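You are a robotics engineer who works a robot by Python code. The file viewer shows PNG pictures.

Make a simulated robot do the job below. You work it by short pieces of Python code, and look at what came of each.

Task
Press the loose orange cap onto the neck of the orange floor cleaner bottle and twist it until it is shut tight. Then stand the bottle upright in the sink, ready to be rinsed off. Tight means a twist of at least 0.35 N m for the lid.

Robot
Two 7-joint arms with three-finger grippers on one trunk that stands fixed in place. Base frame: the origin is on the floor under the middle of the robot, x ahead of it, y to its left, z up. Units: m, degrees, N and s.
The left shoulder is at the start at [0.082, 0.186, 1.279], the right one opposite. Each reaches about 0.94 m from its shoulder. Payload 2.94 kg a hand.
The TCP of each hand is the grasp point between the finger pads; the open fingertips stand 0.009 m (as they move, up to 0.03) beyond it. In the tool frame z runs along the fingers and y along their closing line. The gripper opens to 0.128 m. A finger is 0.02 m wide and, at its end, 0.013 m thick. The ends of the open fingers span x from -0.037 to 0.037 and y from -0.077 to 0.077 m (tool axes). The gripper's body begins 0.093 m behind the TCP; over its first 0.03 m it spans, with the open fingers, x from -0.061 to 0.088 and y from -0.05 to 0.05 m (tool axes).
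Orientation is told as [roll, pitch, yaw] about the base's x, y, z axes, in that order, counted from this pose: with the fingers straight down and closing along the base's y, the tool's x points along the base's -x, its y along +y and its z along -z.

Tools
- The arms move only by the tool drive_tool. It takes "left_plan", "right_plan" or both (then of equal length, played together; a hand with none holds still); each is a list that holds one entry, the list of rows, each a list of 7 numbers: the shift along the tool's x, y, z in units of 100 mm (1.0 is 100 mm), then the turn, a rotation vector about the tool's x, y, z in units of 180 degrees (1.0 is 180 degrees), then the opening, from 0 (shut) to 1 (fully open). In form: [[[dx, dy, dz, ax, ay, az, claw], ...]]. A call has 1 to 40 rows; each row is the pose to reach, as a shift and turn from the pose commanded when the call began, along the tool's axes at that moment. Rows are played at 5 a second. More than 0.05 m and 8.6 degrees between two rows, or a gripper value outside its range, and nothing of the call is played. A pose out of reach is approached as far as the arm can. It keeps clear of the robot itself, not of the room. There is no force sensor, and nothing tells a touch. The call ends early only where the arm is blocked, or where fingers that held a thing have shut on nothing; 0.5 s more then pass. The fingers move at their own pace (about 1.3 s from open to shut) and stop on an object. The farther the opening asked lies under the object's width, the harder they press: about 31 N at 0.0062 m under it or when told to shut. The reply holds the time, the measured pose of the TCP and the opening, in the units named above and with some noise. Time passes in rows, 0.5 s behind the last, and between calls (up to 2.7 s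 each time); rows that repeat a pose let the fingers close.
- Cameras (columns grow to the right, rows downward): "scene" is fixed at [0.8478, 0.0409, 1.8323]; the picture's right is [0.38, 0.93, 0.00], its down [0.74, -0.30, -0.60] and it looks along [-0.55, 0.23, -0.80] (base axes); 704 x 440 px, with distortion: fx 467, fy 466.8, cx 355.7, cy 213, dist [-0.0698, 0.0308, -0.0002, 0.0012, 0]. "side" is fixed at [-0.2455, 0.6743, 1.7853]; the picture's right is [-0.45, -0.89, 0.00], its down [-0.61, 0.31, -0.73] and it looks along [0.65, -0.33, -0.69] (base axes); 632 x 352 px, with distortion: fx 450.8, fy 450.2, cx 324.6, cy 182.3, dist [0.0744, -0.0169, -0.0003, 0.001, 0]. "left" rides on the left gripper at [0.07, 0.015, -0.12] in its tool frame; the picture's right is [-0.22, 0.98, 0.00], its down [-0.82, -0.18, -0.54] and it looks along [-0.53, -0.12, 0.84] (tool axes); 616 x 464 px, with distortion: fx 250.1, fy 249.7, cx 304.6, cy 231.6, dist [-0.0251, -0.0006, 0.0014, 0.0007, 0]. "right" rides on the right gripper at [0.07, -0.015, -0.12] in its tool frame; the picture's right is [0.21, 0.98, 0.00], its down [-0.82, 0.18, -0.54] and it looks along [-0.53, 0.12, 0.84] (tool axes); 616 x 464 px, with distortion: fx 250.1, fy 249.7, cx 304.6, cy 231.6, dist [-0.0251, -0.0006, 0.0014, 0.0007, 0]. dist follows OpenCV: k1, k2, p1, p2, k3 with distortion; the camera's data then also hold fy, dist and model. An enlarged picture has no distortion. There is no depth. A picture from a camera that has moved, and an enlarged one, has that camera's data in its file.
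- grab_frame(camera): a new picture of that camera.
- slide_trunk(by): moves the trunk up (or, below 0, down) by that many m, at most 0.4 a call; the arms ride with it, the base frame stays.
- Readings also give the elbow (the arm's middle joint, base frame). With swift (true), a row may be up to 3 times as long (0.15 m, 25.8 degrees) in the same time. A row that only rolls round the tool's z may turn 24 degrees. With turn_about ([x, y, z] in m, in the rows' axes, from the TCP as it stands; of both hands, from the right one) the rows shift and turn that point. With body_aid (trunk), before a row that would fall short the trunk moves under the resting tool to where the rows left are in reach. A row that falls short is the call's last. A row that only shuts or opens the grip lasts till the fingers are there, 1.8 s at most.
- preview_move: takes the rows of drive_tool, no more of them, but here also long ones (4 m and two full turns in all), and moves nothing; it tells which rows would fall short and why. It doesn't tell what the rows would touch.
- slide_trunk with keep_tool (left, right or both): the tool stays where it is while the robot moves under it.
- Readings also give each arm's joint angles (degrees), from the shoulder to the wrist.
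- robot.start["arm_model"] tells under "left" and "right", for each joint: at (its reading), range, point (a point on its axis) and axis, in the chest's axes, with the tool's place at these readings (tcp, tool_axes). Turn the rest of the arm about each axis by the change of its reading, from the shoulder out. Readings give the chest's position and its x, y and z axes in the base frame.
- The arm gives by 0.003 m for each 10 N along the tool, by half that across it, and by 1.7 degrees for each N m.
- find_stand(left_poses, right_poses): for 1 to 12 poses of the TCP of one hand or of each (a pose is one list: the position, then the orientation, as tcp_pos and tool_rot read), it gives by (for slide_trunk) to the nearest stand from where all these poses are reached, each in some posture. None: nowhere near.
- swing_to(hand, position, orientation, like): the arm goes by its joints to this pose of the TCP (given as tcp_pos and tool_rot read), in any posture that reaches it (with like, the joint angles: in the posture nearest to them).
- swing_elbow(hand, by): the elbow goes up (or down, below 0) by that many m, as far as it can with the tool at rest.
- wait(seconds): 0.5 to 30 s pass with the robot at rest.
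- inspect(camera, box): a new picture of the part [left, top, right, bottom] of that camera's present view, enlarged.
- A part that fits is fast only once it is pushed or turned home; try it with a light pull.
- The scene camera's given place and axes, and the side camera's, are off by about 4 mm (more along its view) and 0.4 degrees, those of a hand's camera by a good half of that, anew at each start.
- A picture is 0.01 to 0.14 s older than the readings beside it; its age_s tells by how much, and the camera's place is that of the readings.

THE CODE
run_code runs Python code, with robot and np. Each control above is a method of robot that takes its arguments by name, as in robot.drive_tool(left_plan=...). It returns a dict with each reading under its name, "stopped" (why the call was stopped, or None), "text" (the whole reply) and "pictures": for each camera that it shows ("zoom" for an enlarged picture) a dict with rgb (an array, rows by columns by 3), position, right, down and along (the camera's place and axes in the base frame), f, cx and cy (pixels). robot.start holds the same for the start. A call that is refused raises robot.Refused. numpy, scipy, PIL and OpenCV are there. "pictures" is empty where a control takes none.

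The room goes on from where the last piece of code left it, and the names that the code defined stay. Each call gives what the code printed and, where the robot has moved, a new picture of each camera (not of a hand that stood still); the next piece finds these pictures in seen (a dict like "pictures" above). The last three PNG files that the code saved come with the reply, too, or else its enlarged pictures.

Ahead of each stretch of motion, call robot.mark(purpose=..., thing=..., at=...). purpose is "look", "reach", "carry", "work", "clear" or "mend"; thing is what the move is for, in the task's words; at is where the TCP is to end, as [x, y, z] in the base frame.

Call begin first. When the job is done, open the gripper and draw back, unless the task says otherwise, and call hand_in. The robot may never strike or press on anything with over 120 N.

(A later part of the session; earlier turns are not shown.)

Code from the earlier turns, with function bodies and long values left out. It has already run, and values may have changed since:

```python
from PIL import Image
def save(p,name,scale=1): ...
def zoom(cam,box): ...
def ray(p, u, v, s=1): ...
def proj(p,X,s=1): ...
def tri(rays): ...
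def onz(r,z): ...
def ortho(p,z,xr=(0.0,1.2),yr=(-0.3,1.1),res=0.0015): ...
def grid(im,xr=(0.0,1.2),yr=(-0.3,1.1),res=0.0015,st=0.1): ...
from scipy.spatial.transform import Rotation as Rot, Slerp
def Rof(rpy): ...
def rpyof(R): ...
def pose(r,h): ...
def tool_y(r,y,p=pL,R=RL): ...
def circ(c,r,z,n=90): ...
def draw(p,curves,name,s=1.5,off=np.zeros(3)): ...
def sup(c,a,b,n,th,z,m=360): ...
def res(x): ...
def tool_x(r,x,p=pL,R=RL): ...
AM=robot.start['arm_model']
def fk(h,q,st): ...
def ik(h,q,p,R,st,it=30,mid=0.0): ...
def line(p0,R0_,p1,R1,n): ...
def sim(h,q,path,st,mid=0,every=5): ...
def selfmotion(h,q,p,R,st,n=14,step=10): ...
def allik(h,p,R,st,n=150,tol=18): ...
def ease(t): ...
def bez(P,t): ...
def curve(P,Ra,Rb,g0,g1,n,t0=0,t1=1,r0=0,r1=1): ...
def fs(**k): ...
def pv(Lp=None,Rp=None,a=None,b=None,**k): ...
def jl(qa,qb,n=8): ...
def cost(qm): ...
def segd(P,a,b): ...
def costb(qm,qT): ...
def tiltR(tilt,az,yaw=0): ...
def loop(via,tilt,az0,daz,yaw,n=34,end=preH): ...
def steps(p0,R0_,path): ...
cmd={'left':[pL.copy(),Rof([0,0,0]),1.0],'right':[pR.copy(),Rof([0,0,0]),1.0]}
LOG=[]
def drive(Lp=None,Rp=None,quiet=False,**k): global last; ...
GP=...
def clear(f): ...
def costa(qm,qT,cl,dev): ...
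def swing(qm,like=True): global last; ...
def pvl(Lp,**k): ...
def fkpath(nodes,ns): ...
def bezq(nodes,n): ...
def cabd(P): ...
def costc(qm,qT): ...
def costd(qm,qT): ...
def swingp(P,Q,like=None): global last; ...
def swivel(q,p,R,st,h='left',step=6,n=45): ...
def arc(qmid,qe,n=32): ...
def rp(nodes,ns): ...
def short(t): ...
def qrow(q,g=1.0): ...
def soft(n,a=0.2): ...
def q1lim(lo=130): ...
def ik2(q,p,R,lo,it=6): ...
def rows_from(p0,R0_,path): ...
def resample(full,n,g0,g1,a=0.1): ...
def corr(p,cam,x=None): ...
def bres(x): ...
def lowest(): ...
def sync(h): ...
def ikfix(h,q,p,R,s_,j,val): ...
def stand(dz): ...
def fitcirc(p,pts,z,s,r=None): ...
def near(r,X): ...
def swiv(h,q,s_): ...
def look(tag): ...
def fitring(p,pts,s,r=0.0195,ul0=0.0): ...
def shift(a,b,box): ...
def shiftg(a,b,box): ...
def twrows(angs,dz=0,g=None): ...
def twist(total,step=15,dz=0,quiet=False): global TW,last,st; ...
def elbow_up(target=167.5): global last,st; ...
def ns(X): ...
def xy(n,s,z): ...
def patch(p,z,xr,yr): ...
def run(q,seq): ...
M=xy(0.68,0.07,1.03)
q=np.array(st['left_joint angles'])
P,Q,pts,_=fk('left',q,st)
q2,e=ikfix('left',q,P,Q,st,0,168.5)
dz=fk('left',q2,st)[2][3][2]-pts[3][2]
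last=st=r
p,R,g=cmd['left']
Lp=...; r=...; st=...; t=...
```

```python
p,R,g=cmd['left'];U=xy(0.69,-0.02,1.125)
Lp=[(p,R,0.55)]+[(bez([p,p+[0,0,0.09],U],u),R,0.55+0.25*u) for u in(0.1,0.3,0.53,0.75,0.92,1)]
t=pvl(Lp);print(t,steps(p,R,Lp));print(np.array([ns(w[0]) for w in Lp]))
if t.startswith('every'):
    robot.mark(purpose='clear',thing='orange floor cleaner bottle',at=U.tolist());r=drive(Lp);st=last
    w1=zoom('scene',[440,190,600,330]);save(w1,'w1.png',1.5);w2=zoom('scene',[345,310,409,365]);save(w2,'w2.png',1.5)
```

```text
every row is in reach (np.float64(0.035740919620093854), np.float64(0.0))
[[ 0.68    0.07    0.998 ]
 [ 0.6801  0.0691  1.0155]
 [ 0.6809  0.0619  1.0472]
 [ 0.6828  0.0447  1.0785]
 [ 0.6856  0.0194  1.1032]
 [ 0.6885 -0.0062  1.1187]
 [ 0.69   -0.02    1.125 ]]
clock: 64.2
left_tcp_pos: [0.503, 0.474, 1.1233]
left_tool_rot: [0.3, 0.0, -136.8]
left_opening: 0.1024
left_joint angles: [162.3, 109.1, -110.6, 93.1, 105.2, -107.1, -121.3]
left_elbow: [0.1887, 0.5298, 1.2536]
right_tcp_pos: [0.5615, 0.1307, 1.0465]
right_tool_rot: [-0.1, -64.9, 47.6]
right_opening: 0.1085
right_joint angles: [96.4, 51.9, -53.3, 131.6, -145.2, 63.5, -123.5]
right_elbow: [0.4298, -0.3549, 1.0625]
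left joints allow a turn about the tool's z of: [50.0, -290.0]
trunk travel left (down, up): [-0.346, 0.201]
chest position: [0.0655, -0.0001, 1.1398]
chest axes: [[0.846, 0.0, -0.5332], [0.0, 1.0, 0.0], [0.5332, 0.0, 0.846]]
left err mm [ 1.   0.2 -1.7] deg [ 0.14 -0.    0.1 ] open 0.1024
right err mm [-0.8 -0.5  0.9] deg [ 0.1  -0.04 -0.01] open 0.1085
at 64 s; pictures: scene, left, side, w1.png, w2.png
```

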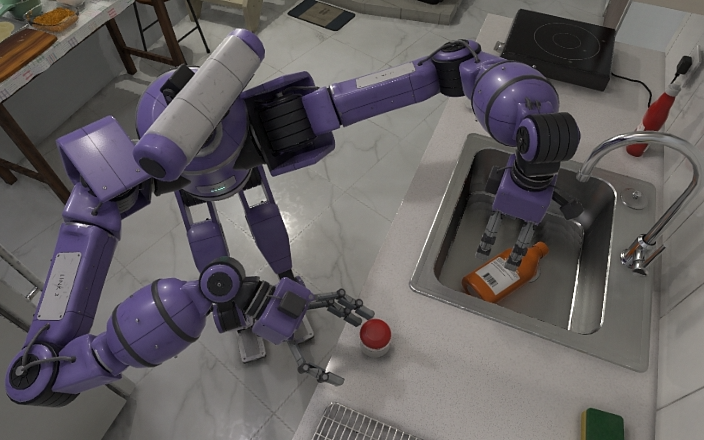

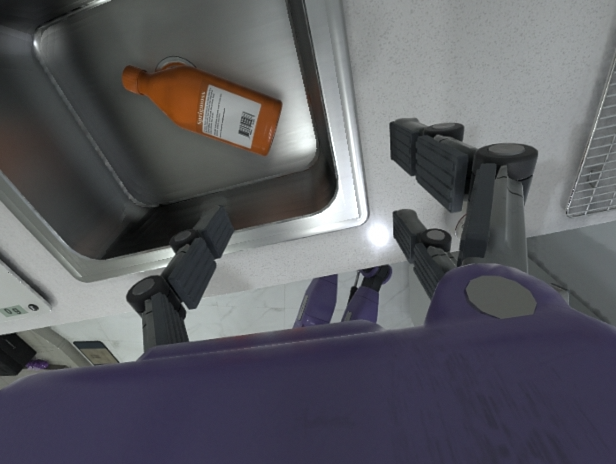

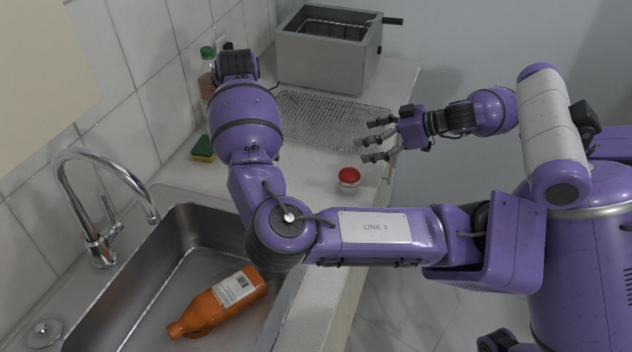

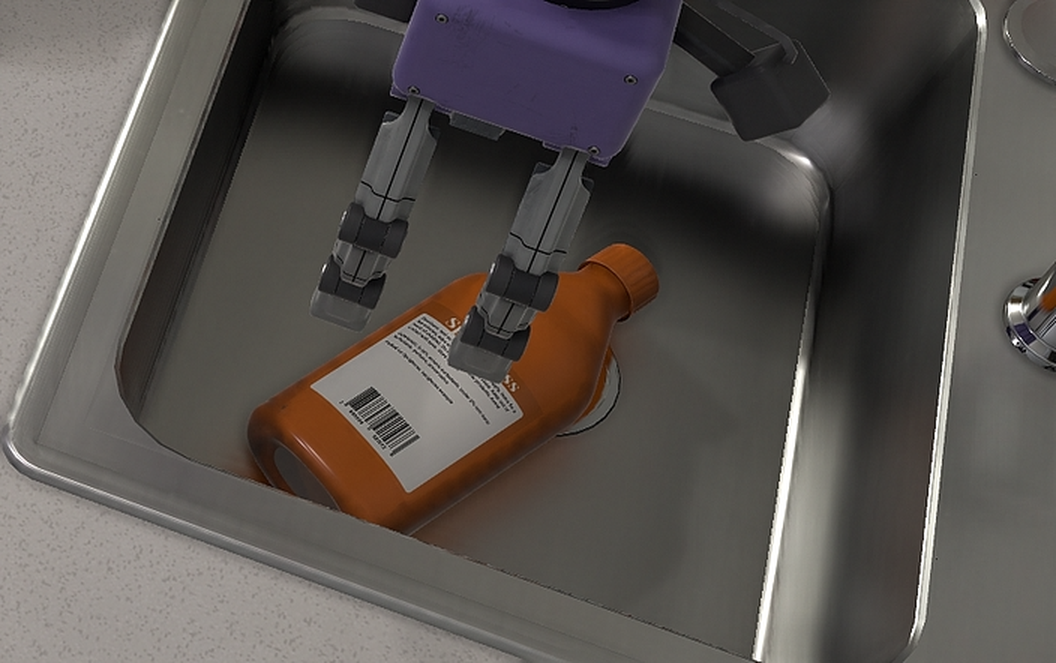

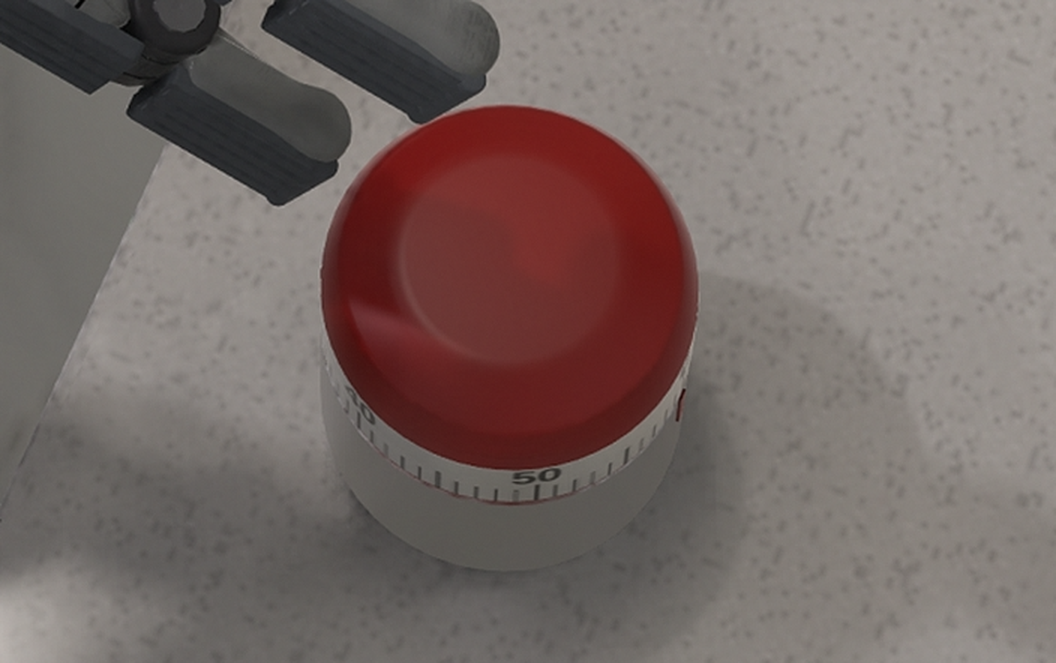

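```python
x1=zoom('left',[110,40,300,170]);x2=zoom('side',[150,255,285,350]);x3=zoom('scene',[450,225,570,315])
save(x1,'x1.png',2);save(x2,'x2.png',2);save(x3,'x3.png',1.7)
```

```text
at 64 s; pictures: x1.png, x2.png, x3.png
```

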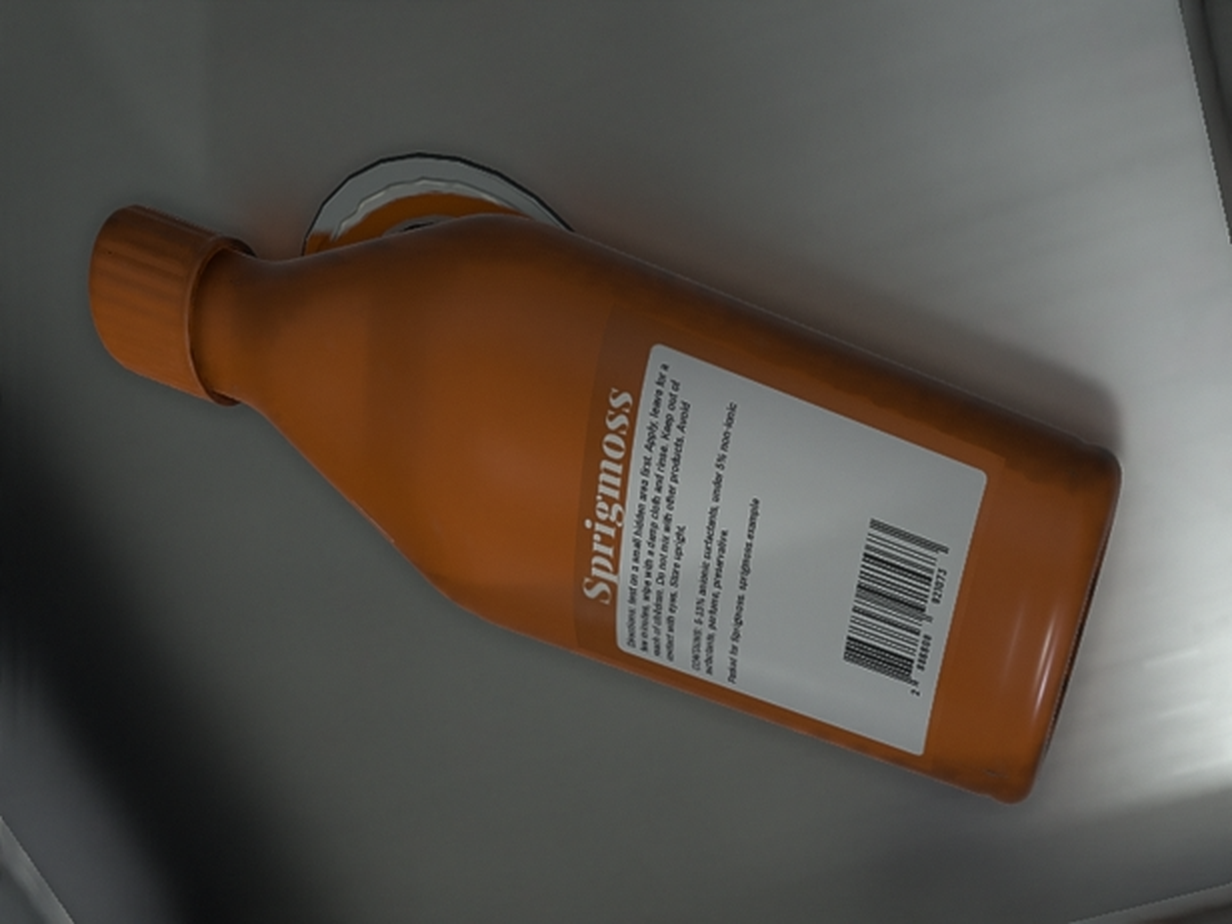

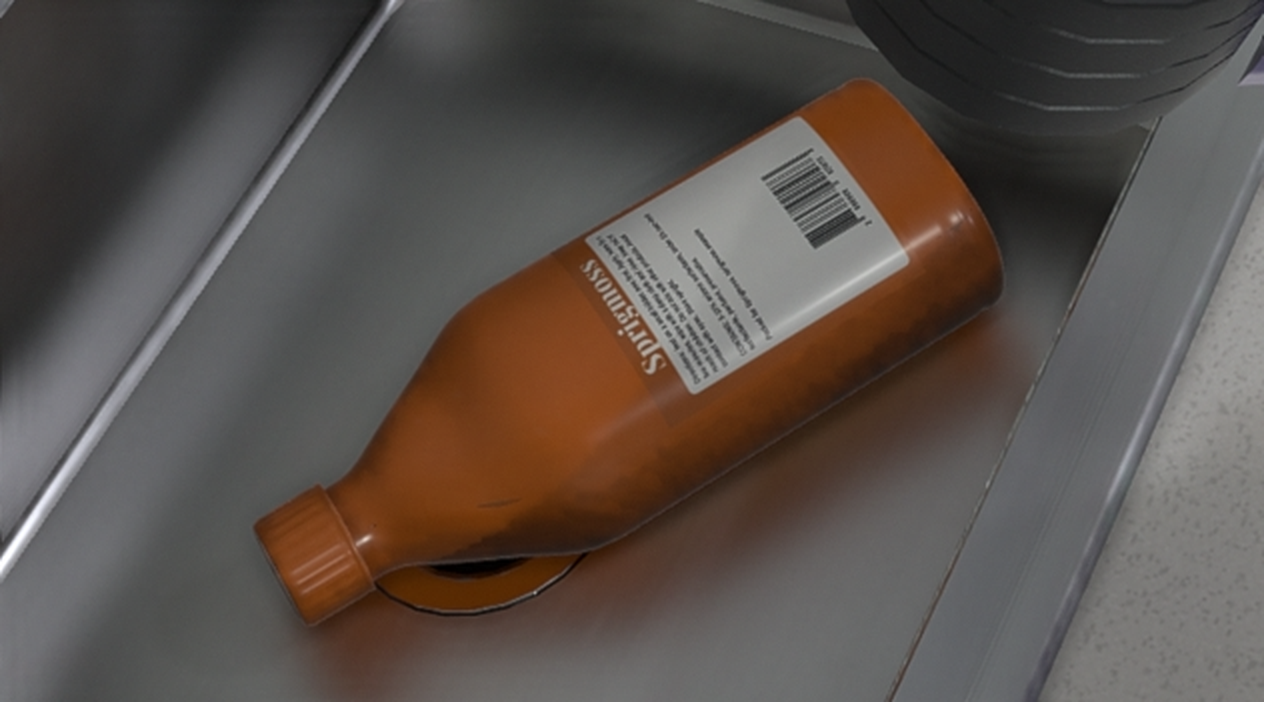

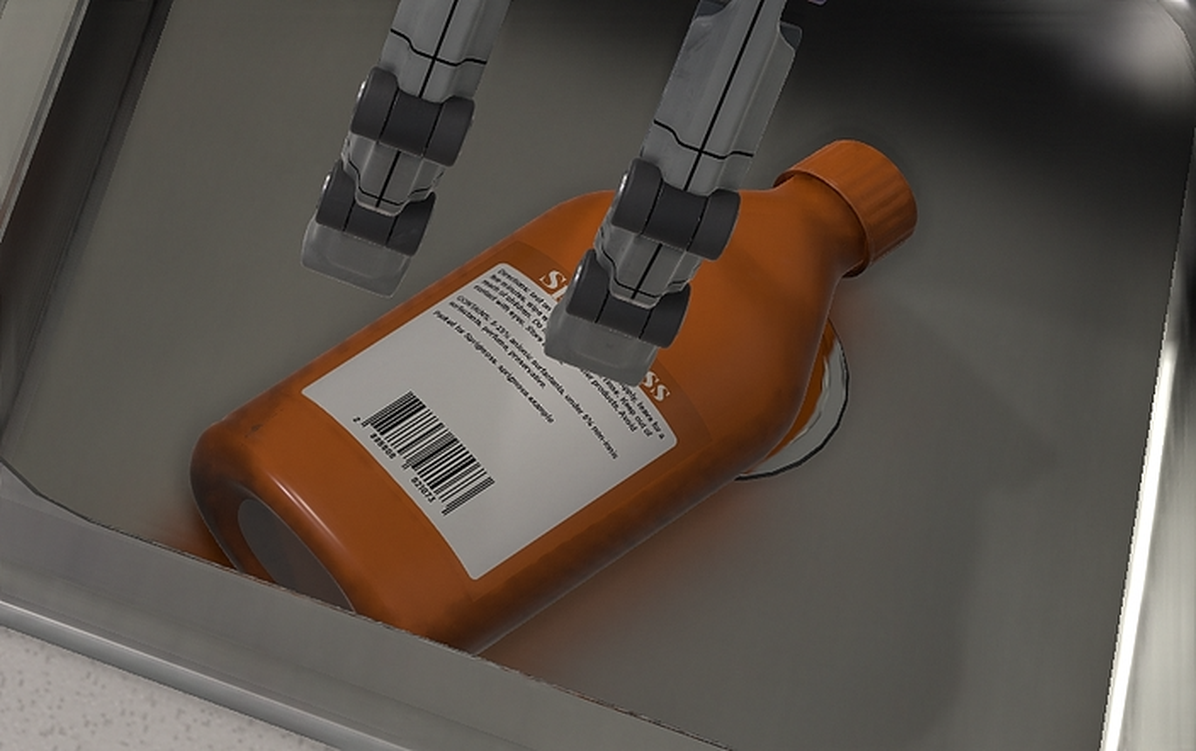

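```python
c1,c2,c3=corr(x1,'left'),corr(x2,'side'),corr(x3,'scene')
L1=[(655,345),(987,472),(922,755),(616,650),(165,303)]
L2=[(585,238),(800,117),(908,260),(693,393),(315,555)]
L3=[(678,440),(473,579),(302,391),(503,263),(850,207)]
for a,b,c in zip(L1,L2,L3):
    r=tri([ray(c1,*a,2),ray(c2,*b,2),ray(c3,*c,1.7)])
    print(r)
```

```text
(array([0.4744, 0.6313, 0.7956]), [array([-2.4, -2.4, -0.2]), array([0.5, 1.4, 0.3]), array([ 1.9,  1. , -0.1])])
(array([0.4903, 0.5487, 0.7945]), [array([-1.9, -2. ,  0.1]), array([ 0. ,  0.8, -0.1]), array([ 1.8,  1.1, -0.1])])
(array([0.4164, 0.5346, 0.7954]), [array([-1.5, -2.9,  0.3]), array([-0. ,  1.8, -0.2]), array([ 1.5,  1.1, -0.1])])
(array([0.4001, 0.6169, 0.7952]), [array([-2.2, -2.5,  0.2]), array([0.2, 1.4, 0. ]), array([ 2. ,  1.1, -0.2])])
(array([0.4144, 0.7463, 0.7715]), [array([-2.4, -0.5,  0.5]), array([-0. , -0.2, -0. ]), array([ 2.4,  0.7, -0.5])])
at 64 s; pictures: none, as the robot has not moved
```

```python
Lc=np.array([tri([ray(c1,*a,2),ray(c2,*b,2),ray(c3,*c,1.7)])[0] for a,b,c in zip(L1,L2,L3)])
cen=Lc[:4].mean(0)
ax=((Lc[0]-Lc[1])+(Lc[3]-Lc[2])); ax/=np.linalg.norm(ax)
print(cen,ax,np.degrees(np.arctan2(ax[1],ax[0])))
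d=Lc[4]-cen; print(d,np.degrees(np.arctan2(d[1],d[0])), np.linalg.norm(d[:2]))
```

```text
[0.4453 0.5829 0.7952] [-0.1912  0.9815  0.0055] 101.02057900787915
[-0.0309  0.1635 -0.0237] 100.68828632653577 0.1663464301714831
at 64 s; pictures: none, as the robot has not moved
```

```python
th=np.radians(100.8); bu=np.array([np.cos(th),np.sin(th),0]); bw=np.array([np.sin(th),-np.cos(th),0]); ez=np.array([0,0,1.])
Cc=np.array([cen[0],cen[1],0.7703])
def ring(t,a=0.0498,b=0.0304,n=2.75):
    S=sup((0,0),a,b,n,0,0,120); return Cc+bu*t+S[:,:1]*bw+S[:,1:2]*ez
cur=[ring(-0.072),ring(0.0),ring(0.07),ring(0.1555,0.0195,0.0195,2),ring(0.179,0.0195,0.0195,2)]
draw(c1,cur,'o1.png',2);draw(c2,cur,'o2.png',2);draw(c3,cur,'o3.png',1.7);
```

```text
at 64 s; pictures: o1.png, o2.png, o3.png
```

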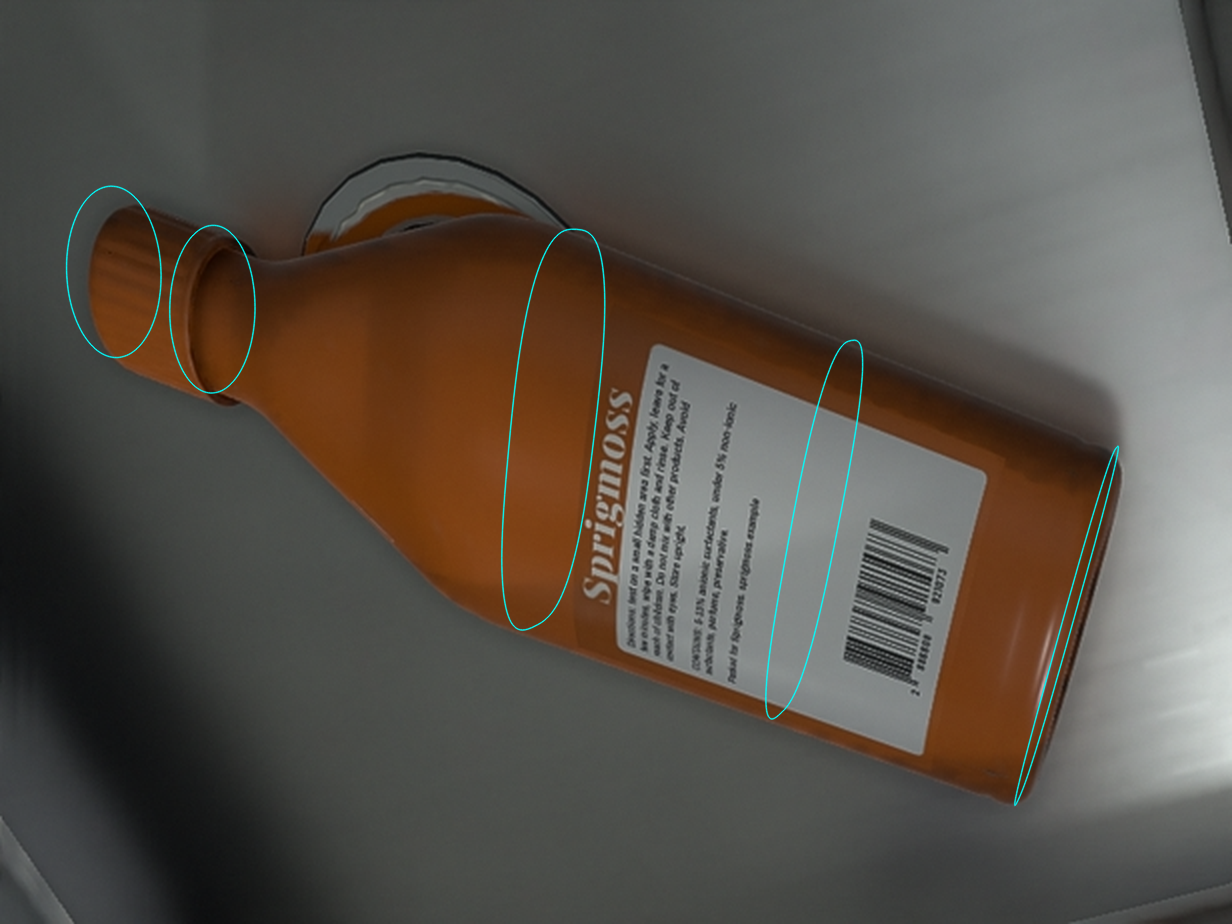

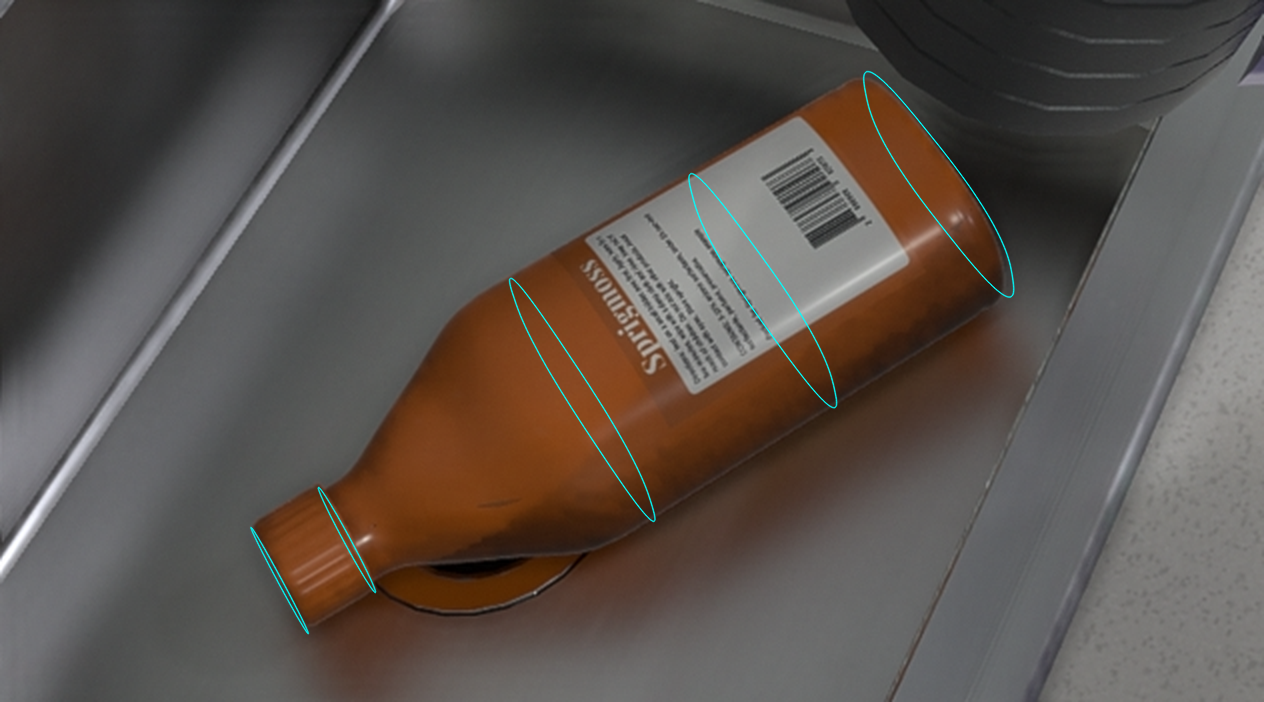

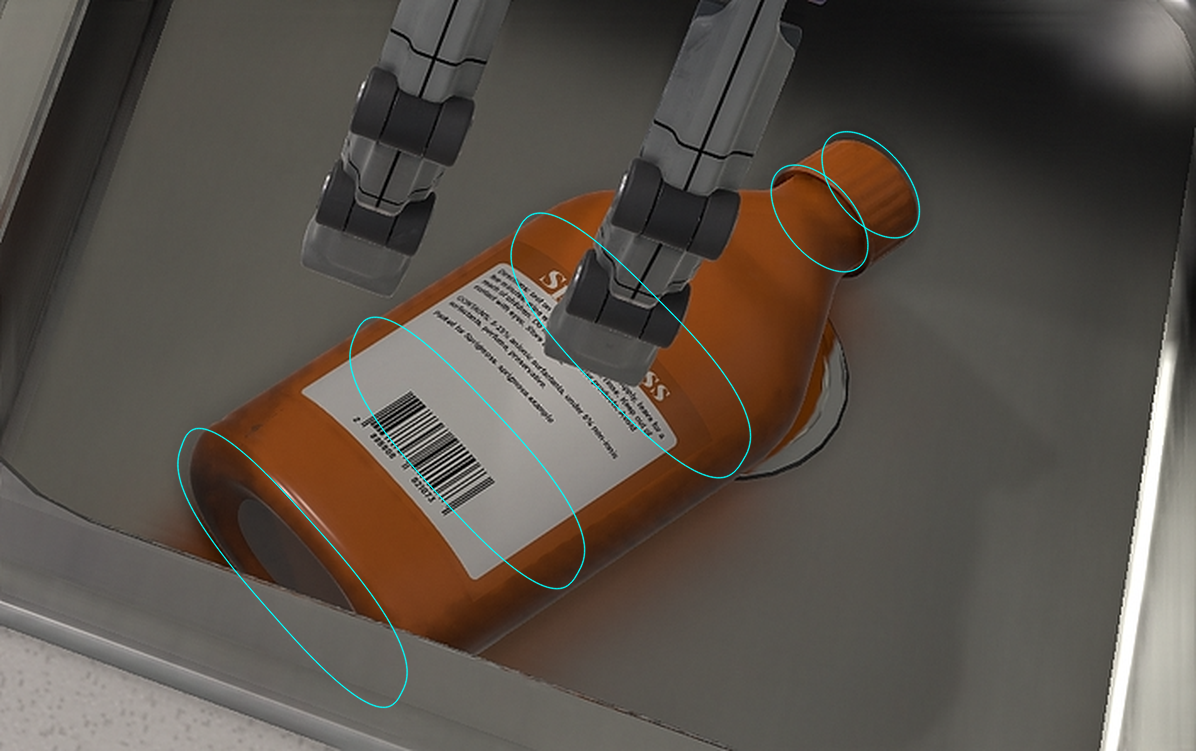

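```python
Bb=Cc-0.0715*bu
print(Bb,ns(Bb),ns(Cc+0.167*bu))
fs=robot.grab_frame(camera='scene')['pictures']['scene']; fd=robot.grab_frame(camera='side')['pictures']['side']
print(last.keys())
qL=np.array(last['left_joints']) if 'left_joints' in last else None
print(qL, np.array(GP).shape); print(np.round(GP,3))
save(fs,'fs.png',2);save(fd,'fd.png',2.2)
```

```text
[0.4587 0.5126 0.7703] [0.6868 0.0381 0.7703] [0.8209 0.2354 0.7703]
dict_keys(['stopped', 'text', 'clock', 'left_tcp_pos', 'left_tool_rot', 'left_opening', 'left_joint angles', 'left_elbow', 'right_tcp_pos', 'right_tool_rot', 'right_opening', 'right_joint angles', 'right_elbow', "left joints allow a turn about the tool's z of", 'trunk travel left (down, up)', 'chest position', 'chest axes', 'pictures'])
None (12, 3)
[[ 0.     0.     0.   ]
 [ 0.    -0.08   0.01 ]
 [ 0.037  0.08   0.01 ]
 [-0.037  0.08   0.01 ]
 [ 0.    -0.087 -0.06 ]
 [ 0.037  0.087 -0.06 ]
 [-0.037  0.087 -0.06 ]
 [ 0.088  0.015 -0.11 ]
 [ 0.06   0.05  -0.1  ]
 [-0.06   0.05  -0.1  ]
 [ 0.06  -0.05  -0.1  ]
 [-0.06  -0.05  -0.1  ]]
at 64 s; pictures: fs.png, fd.png
```

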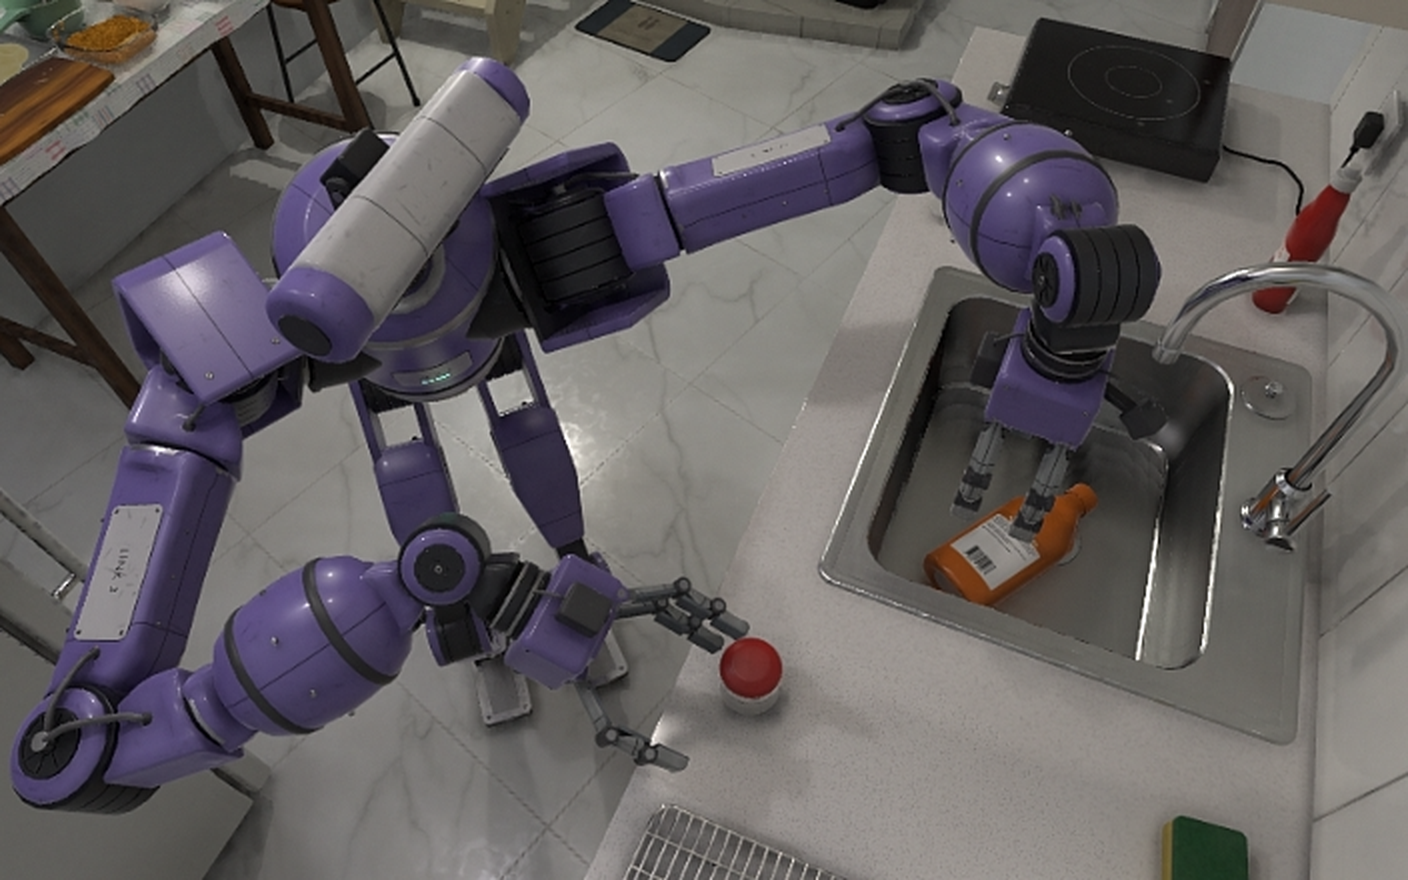

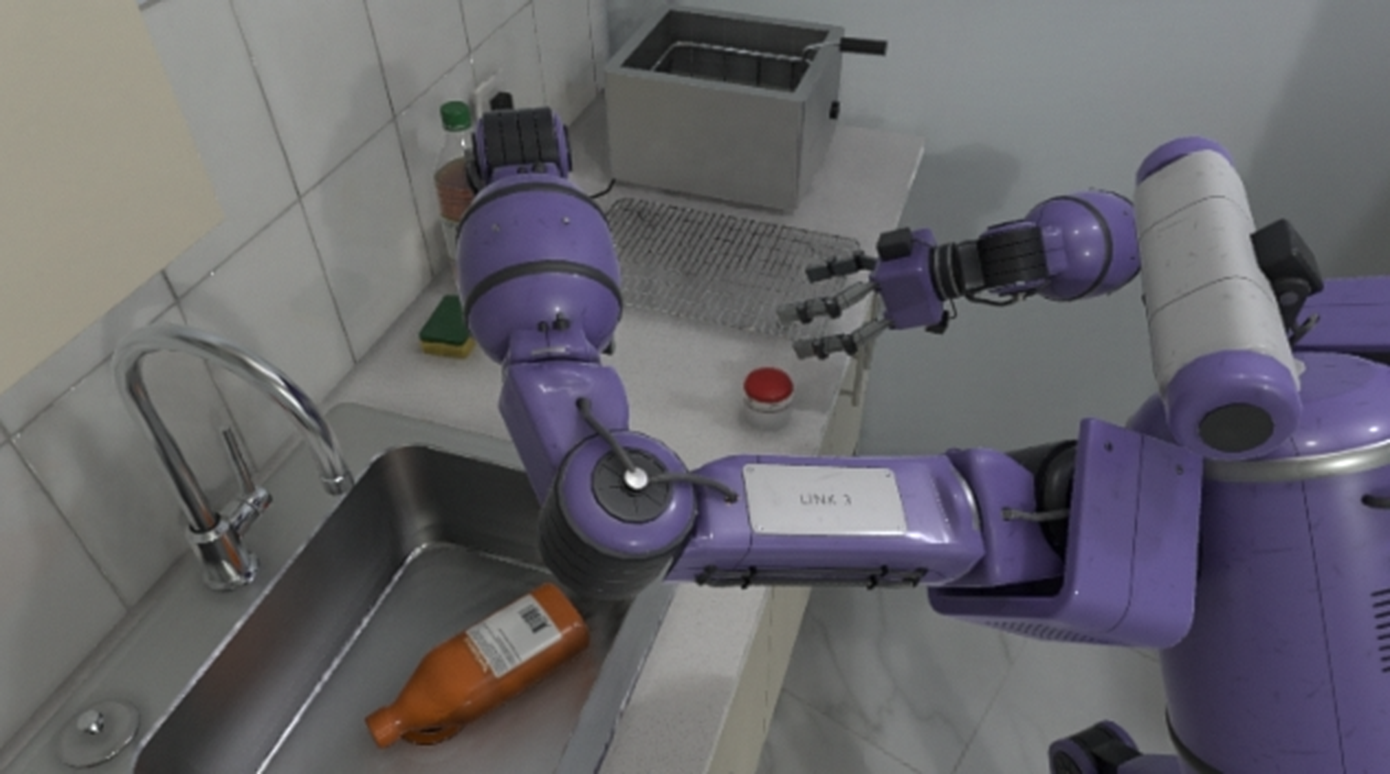

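```python
print(last['text'])
qL=np.array(last['left_joint angles']);qR=np.array(last['right_joint angles'])
P,R,pts,axs=fk('left',qL,last);print(np.round(pts,3));print(np.round(axs,2));print(AM['left']['range'])
print(np.linalg.norm(pts[5]-pts[3]),np.linalg.norm(pts[3]-pts[1]),R.T@(pts[5]-P))
def spheres(h,q,s_):
    P,R,pts,axs=fk(h,q,s_);w=P-0.238*R[:,2];f=axs[4]*np.sign(axs[4]@(pts[3]-w))
    u=axs[2]*np.sign(axs[2]@(pts[3]-pts[1]))
    S=[(w+axs[5]*0.015,0.045),(w-axs[5]*0.015,0.045),(w+f*0.11,0.068),(w+f*0.15,0.072),(w+f*0.19,0.062),(w+f*0.25,0.05),(pts[3]+axs[3]*0.02,0.058),(pts[3]-axs[3]*0.02,0.058),(pts[1]+u*0.2,0.05),(pts[1]+u*0.3,0.05),(P-0.19*R[:,2],0.042)]
    return S
def sdraw(p,S,name,s):
    im=np.array(Image.fromarray(p['rgb']).resize((int(p['rgb'].shape[1]*s),int(p['rgb'].shape[0]*s)),Image.LANCZOS));cs=[]
    for c,r in S:
        d=c-np.array(p['position']);d/=np.linalg.norm(d);a=np.cross(d,[0,0,1]);a/=np.linalg.norm(a);b=np.cross(d,a);t=np.linspace(0,2*np.pi,60)[:,None]
        cs.append(c+r*(a*np.cos(t)+b*np.sin(t)))
    return draw(p,cs,name,s)
S=spheres('left',qL,last)+spheres('right',qR,last)
sdraw(corr(fs,'scene'),S,'fs.png',2);sdraw(corr(fd,'side'),S,'fd.png',2.2);
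```

```text
clock: 64.2
left_tcp_pos: [0.503, 0.474, 1.1233]
left_tool_rot: [0.3, 0.0, -136.8]
left_opening: 0.1024
left_joint angles: [162.3, 109.1, -110.6, 93.1, 105.2, -107.1, -121.3]
left_elbow: [0.1887, 0.5298, 1.2536]
right_tcp_pos: [0.5615, 0.1307, 1.0465]
right_tool_rot: [-0.1, -64.9, 47.6]
right_opening: 0.1085
right_joint angles: [96.4, 51.9, -53.3, 131.6, -145.2, 63.5, -123.5]
right_elbow: [0.4298, -0.3549, 1.0625]
left joints allow a turn about the tool's z of: [50.0, -290.0]
trunk travel left (down, up): [-0.346, 0.201]
chest position: [0.0655, -0.0001, 1.1398]
chest axes: [[0.846, 0.0, -0.5332], [0.0, 1.0, 0.0], [0.5332, 0.0, 0.846]]
[[0.082 0.126 1.129]
 [0.109 0.186 1.16 ]
 [0.124 0.291 1.185]
 [0.187 0.531 1.253]
 [0.291 0.533 1.293]
 [0.502 0.475 1.361]
 [0.502 0.475 1.306]]
[[-0.16 -0.96 -0.25]
 [-0.65 -0.09  0.75]
 [-0.13 -0.96 -0.23]
 [ 0.35  0.17 -0.92]
 [-0.92  0.25 -0.3 ]
 [-0.27 -0.96  0.  ]
 [-0.    0.01  1.  ]]
[[-66.0, 170.0], [-23.0, 147.0], [-147.0, 147.0], [2.0, 144.0], [-164.0, 164.0], [-115.0, 115.0], [-172.0, 172.0]]
0.33748837168561124 0.36535676407129414 [ 0.     -0.0001 -0.238 ]
at 64 s; pictures: fs.png, fd.png
```

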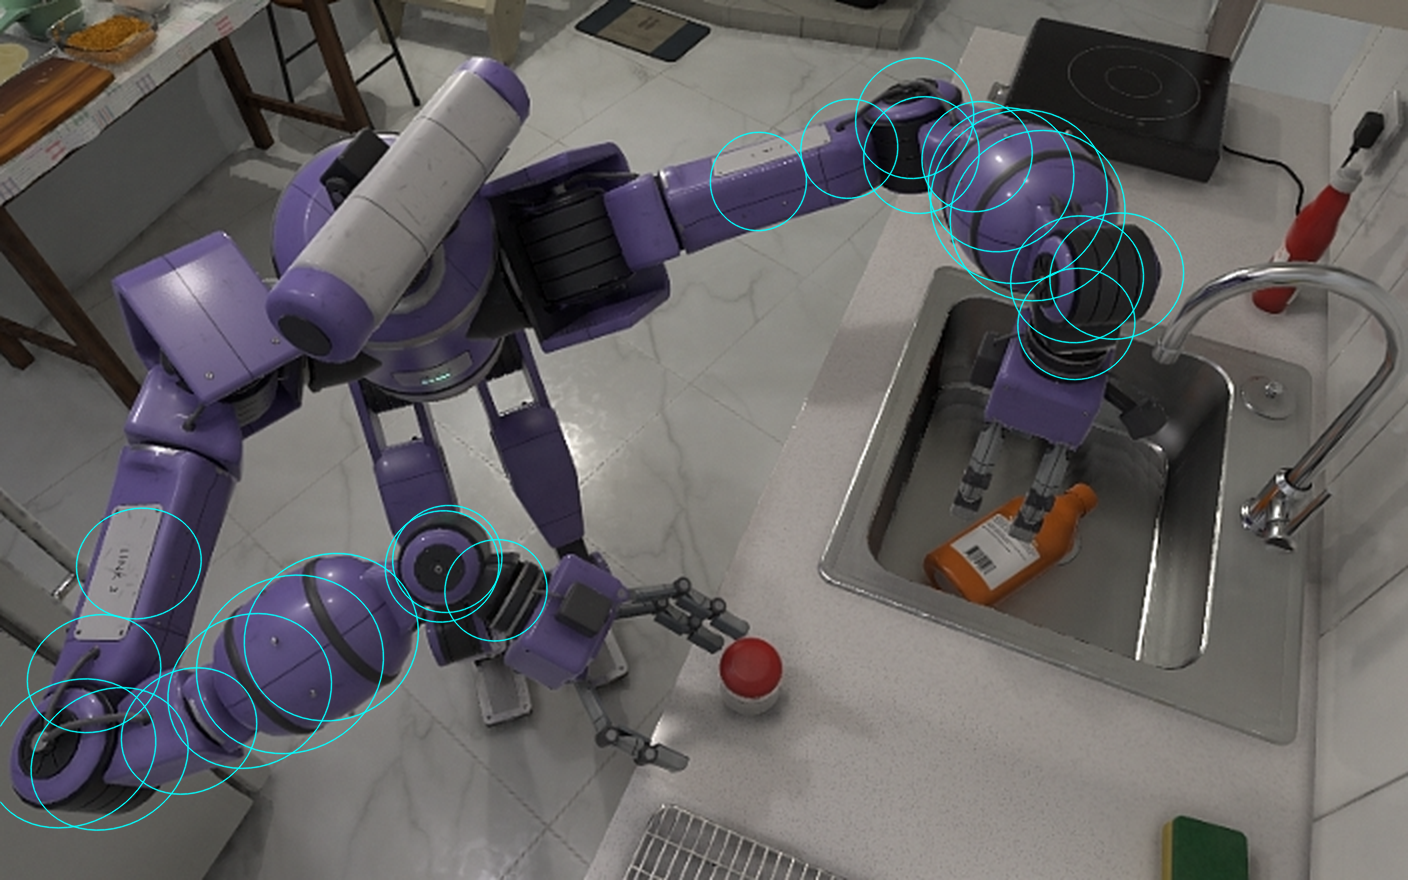

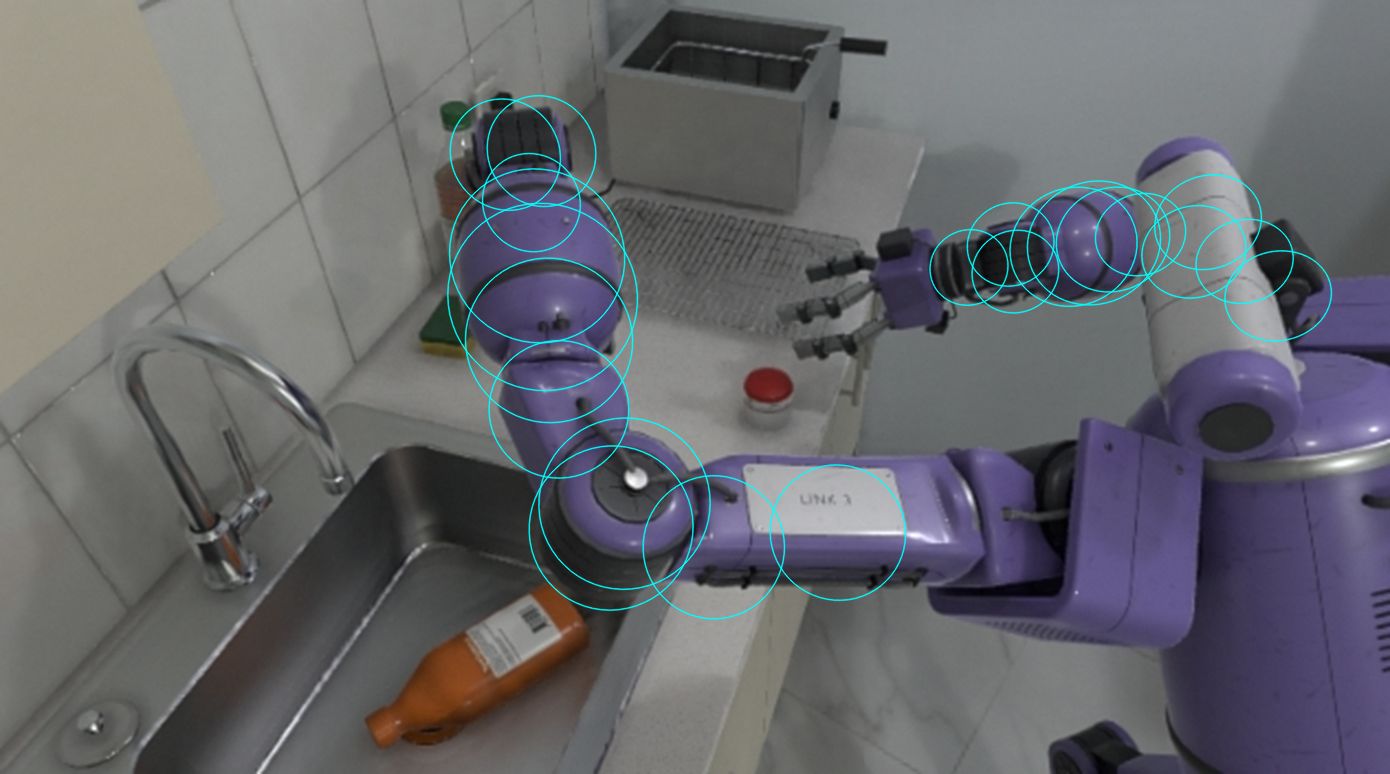

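```python
us=np.array([-1,1,0])/2**.5; un=np.array([1,1,0])/2**.5
def ons(r,s=0.184):
    o,d=r;return o+d*(s-o@us)/(d@us)
A1=np.array([ons(ray(corr(fs,'scene'),*u,2)) for u in [(1163,355),(1178,325),(1205,295),(1250,278),(1300,274),(1350,284),(1385,310),(1398,345),(1380,390),(1300,480)]])
A2=np.array([ons(ray(corr(fd,'side'),*u,2.2)) for u in [(340,487),(322,435),(280,385),(220,348),(165,338),(130,355),(128,395),(200,520)]])
print(np.round([ns(a) for a in A1],3));print(np.round([ns(a) for a in A2],3))
TAP=np.vstack([a+(b-a)*np.linspace(0,1,8)[:,None] for a,b in zip(A1[:-1],A1[1:])])
def sinkd(X):
    n_,s_,z=X@un,X@us,X[2]
    k=np.clip((0.913-z)/0.1735,0,1)
    n0,n1,s0,s1=0.577+0.012*k,0.946-0.012*k,-0.046+0.015*k,0.415-0.02*k;rc=0.045
    qx=abs(n_-(n0+n1)/2)-((n1-n0)/2-rc);qy=abs(s_-(s0+s1)/2)-((s1-s0)/2-rc)
    din=-(np.hypot(max(qx,0),max(qy,0))+min(max(qx,qy),0)-rc)
    if z>=0.914: return np.hypot(max(din,0),z-0.914)
    return din if din>0 else max(din,z-0.914)
GS=[(np.array(c),r) for c,r in [((0.078,0.017,-0.128),0.024),((-0.068,0,-0.118),0.026),((0.045,0.035,-0.108),0.02),((-0.045,0.035,-0.108),0.02),((0.045,-0.035,-0.108),0.02),((-0.045,-0.035,-0.108),0.02),((0.045,0.035,-0.14),0.02),((-0.045,0.035,-0.14),0.02),((0.045,-0.035,-0.14),0.02),((-0.045,-0.035,-0.14),0.02),((0.027,0.075,-0.05),0.015),((-0.027,0.075,-0.05),0.015),((0,-0.075,-0.05),0.015),((0.027,0.07,0),0.012),((-0.027,0.07,0),0.012),((0,-0.07,0),0.012)]]
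def clear(q,s_):
    P,R,pts,axs=fk('left',q,s_);S=spheres('left',q,s_)+[(P+R@c,r) for c,r in GS]
    t=[np.linalg.norm(TAP-c,axis=1).min()-r-0.012 for c,r in S];k=[sinkd(c)-r for c,r in S]
    return min(t),int(np.argmin(t)),min(k),int(np.argmin(k))
def graspR(thd,sg=1):
    t=np.radians(thd);z=-(ez*np.cos(t)+bu*np.sin(t));y=bw*sg;return np.stack([np.cross(y,z),y,z],1)
def show(tag,q,e,s_):
    c=clear(q,s_);print(tag,np.round(q),'e%.3f'%e,'tap %.3f(%d) sink %.3f(%d)'%c,'elb',np.round(ns(fk('left',q,s_)[2][3]),2))
for dz in(-0.114,-0.16,-0.2,-0.24,-0.28):
    s_=stand(dz)
    for thd in(10,20,30):
        p=Bb+bu*0.115+ez*0.009
        for q1 in (163,168):
            q,e=ikfix('left',[165,110,-110,60,100,-90,-60],p,graspR(thd),s_,0,q1)
            show((dz,thd),q,e,s_)
```

```text
[[0.808 0.184 1.114]
 [0.806 0.184 1.158]
 [0.814 0.184 1.203]
 [0.842 0.184 1.236]
 [0.877 0.184 1.254]
 [0.918 0.184 1.258]
 [0.956 0.184 1.24 ]
 [0.986 0.184 1.206]
 [1.001 0.184 1.148]
 [1.001 0.184 0.992]]
[[0.808 0.184 1.116]
 [0.806 0.184 1.182]
 [0.829 0.184 1.233]
 [0.874 0.184 1.261]
 [0.927 0.184 1.257]
 [0.976 0.184 1.226]
 [1.004 0.184 1.172]
 [1.002 0.184 1.   ]]
(-0.114, 10) [ 163.  101. -187.   75.  148.  -46. -116.] e0.019 tap 0.029(2) sink 0.084(21) elb [0.53 0.21 1.25]
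(-0.114, 10) [ 168.  103. -188.   75.  142.  -48. -113.] e0.023 tap 0.033(2) sink 0.083(21) elb [0.52 0.23 1.24]
(-0.114, 20) [ 163.  102. -190.   70.  161.  -52. -128.] e0.049 tap 0.031(0) sink 0.082(21) elb [0.52 0.22 1.24]
(-0.114, 20) [ 168.  105. -191.   69.  155.  -53. -124.] e0.052 tap 0.033(0) sink 0.082(21) elb [0.52 0.24 1.23]
(-0.114, 30) [ 163.  117. -170.   59.  142.  -65. -121.] e0.113 tap 0.043(0) sink 0.060(21) elb [0.49 0.28 1.19]
(-0.114, 30) [ 168.  120. -170.   58.  136.  -68. -118.] e0.118 tap 0.053(0) sink 0.063(21) elb [0.49 0.29 1.18]
(-0.16, 10) [ 163.  125. -146.   80.  107.  -72.  -98.] e0.000 tap 0.049(1) sink 0.092(21) elb [0.48 0.3  1.12]
(-0.16, 10) [ 168.  127. -148.   80.  104.  -75.  -97.] e0.000 tap 0.049(1) sink 0.087(3) elb [0.48 0.3  1.11]
(-0.16, 20) [ 163.  121. -154.   71.  126.  -72. -111.] e0.000 tap 0.050(0) sink 0.087(21) elb [0.5  0.28 1.13]
(-0.16, 20) [ 168.  123. -156.   70.  123.  -74. -110.] e0.000 tap 0.050(0) sink 0.087(21) elb [0.49 0.28 1.12]
(-0.16, 30) [ 163.  105. -185.   60.  169.  -70. -136.] e0.024 tap 0.029(2) sink 0.076(11) elb [0.53 0.22 1.18]
(-0.16, 30) [ 168.  107. -185.   59.  164.  -71. -132.] e0.027 tap 0.035(2) sink 0.076(21) elb [0.53 0.23 1.17]
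(-0.2, 10) [ 163.  130. -132.   83.  102.  -82.  -96.] e0.000 tap 0.049(1) sink 0.069(3) elb [0.47 0.31 1.07]
(-0.2, 10) [ 168.  132. -134.   83.   99.  -84.  -95.] e0.000 tap 0.049(1) sink 0.060(6) elb [0.47 0.31 1.05]
(-0.2, 20) [ 163.  128. -136.   74.  115.  -82. -105.] e0.000 tap 0.050(0) sink 0.076(3) elb [0.48 0.3  1.07]
(-0.2, 20) [ 168.  129. -138.   74.  112.  -85. -104.] e0.000 tap 0.050(0) sink 0.068(6) elb [0.48 0.3  1.06]
(-0.2, 30) [ 163.  123. -146.   64.  133.  -84. -117.] e0.000 tap 0.069(2) sink 0.078(11) elb [0.5  0.28 1.08]
(-0.2, 30) [ 168.  124. -147.   64.  130.  -85. -115.] e0.000 tap 0.070(0) sink 0.078(11) elb [0.5  0.28 1.07]
(-0.24, 10) [ 163.  133. -121.   86.  100.  -90.  -94.] e0.000 tap 0.049(1) sink 0.029(6) elb [0.47 0.31 1.02]
(-0.24, 10) [ 168.  135. -123.   86.   97.  -92.  -94.] e0.000 tap 0.049(1) sink 0.016(6) elb [0.47 0.31 1.01]
(-0.24, 20) [ 163.  131. -124.   77.  111.  -90. -102.] e0.000 tap 0.050(0) sink 0.033(6) elb [0.48 0.3  1.03]
(-0.24, 20) [ 168.  133. -125.   77.  108.  -92. -101.] e0.000 tap 0.050(0) sink 0.021(6) elb [0.48 0.3  1.01]
(-0.24, 30) [ 163.  128. -130.   67.  124.  -92. -111.] e0.000 tap 0.069(0) sink 0.041(6) elb [0.49 0.29 1.03]
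(-0.24, 30) [ 168.  129. -131.   67.  121.  -94. -110.] e0.000 tap 0.069(0) sink 0.030(6) elb [0.49 0.29 1.02]
(-0.28, 10) [ 163.  135. -111.   87.   99.  -96.  -94.] e0.000 tap 0.049(1) sink -0.010(6) elb [0.47 0.31 0.98]
(-0.28, 10) [ 168.  136. -112.   87.   97.  -99.  -93.] e0.000 tap 0.049(1) sink -0.023(6) elb [0.47 0.3  0.97]
(-0.28, 20) [ 163.  133. -113.   78.  109.  -97. -100.] e0.000 tap 0.050(0) sink -0.008(6) elb [0.48 0.3  0.98]
(-0.28, 20) [ 168.  134. -115.   78.  106.  -99.  -99.] e0.000 tap 0.050(0) sink -0.019(6) elb [0.48 0.3  0.97]
(-0.28, 30) [ 163.  131. -117.   69.  120.  -99. -107.] e0.000 tap 0.069(0) sink -0.003(6) elb [0.49 0.29 0.99]
(-0.28, 30) [ 168.  132. -119.   69.  117. -100. -106.] e0.000 tap 0.069(0) sink -0.014(6) elb [0.49 0.29 0.98]
at 64 s; pictures: none, as the robot has not moved
```

```python
def bpose(base,phi,psi,L,d,thd):
    # bottle raised by phi about its width axis, then yawed by psi; base = centre of its bottom
    Q=Rot.from_rotvec(ez*np.radians(psi)).as_matrix()@Rot.from_rotvec(bw*np.radians(phi)).as_matrix()
    return base+Q@(bu*L+ez*d),Q@graspR(thd),Q
print(bpose(Bb,90,0,0.115,0.009,25)[2]@bu)
for dz in (-0.2,):
  s_=stand(dz)
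  for psi,n_,s2 in [(0,0.84,0.31),(0,0.72,0.31),(-20,0.86,0.3),(-56,0.87,0.29),(-56,0.87,0.07),(-80,0.86,0.07),(-100,0.85,0.06),(-120,0.82,0.05),(-140,0.76,0.05),(-146,0.7,0.05),(-160,0.7,0.05),(34,0.7,0.3)]:
    q=ikfix('left',[165,125,-140,70,120,-84,-110],Bb+bu*0.115+ez*0.01,graspR(25),s_,0,165)[0]
    for u in np.linspace(0,1,15):
        p,R,Q=bpose(Bb+(xy(n_,s2,0.7395)-Bb)*u,90*u,psi*u,0.115,0.01,25);q,e=ikfix('left',q,p,R,s_,0,165)
    show((psi,n_,s2),q,e,s_);print('     wrist',np.round(ns(p-0.238*R[:,2]),3))
```

```text
[-0. -0.  1.]
(0, 0.84, 0.31) [ 165.  135. -140.   98.   21.  -91.  -73.] e0.000 tap 0.104(11) sink 0.012(3) elb [0.45 0.32 1.04]
     wrist [0.713 0.123 0.955]
(0, 0.72, 0.31) [ 165.  156. -133.  123.    8. -104.  -82.] e0.000 tap 0.153(11) sink -0.027(3) elb [0.36 0.36 0.97]
     wrist [0.593 0.123 0.955]
(-20, 0.86, 0.3) [ 165.  148. -133.  104.   12.  -73.  -91.] e0.000 tap 0.107(11) sink -0.014(3) elb [0.4  0.35 1.  ]
     wrist [0.677 0.168 0.955]
(-56, 0.87, 0.29) [ 165.  163. -121.   99.   40.  -32. -144.] e0.000 tap 0.128(11) sink -0.037(6) elb [0.32 0.37 0.95]
     wrist [0.644 0.291 0.955]
(-56, 0.87, 0.07) [ 165.  138. -140.  114.   12.  -55.  -93.] e0.000 tap 0.154(11) sink -0.004(2) elb [0.44 0.33 1.03]
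     wrist [0.644 0.071 0.955]
(-80, 0.86, 0.07) [ 165.  151. -132.  109.   40.  -26. -140.] e0.000 tap 0.131(11) sink -0.019(3) elb [0.38 0.36 0.99]
     wrist [0.654 0.162 0.955]
(-100, 0.85, 0.06) [ 165.  150. -130.   98.  111.  -24. -218.] e0.000 tap 0.121(11) sink -0.017(3) elb [0.38 0.36 0.99]
     wrist [0.688 0.217 0.955]
(-120, 0.82, 0.05) [ 165.  147. -131.   87.  143.  -44. -254.] e0.000 tap 0.117(11) sink -0.010(3) elb [0.4  0.35 1.01]
     wrist [0.722 0.253 0.955]
(-140, 0.76, 0.05) [ 165.  144. -132.   81.  150.  -65. -269.] e0.000 tap 0.124(11) sink -0.004(3) elb [0.41 0.34 1.01]
     wrist [0.737 0.274 0.955]
(-146, 0.7, 0.05) [ 165.  152. -127.   89.  143.  -71. -266.] e0.000 tap 0.143(0) sink -0.019(3) elb [0.38 0.36 0.99]
     wrist [0.701 0.276 0.955]
(-160, 0.7, 0.05) [ 165.  140. -135.   77.  153.  -83. -280.] e0.000 tap 0.116(0) sink 0.009(3) elb [0.43 0.33 1.03]
     wrist [0.755 0.269 0.955]
(34, 0.7, 0.3) [ 165.  130. -143.  103.   43. -123.  -46.] e0.000 tap 0.128(11) sink 0.020(3) elb [0.47 0.3  1.06]
     wrist [0.699 0.074 0.955]
at 64 s; pictures: none, as the robot has not moved
```

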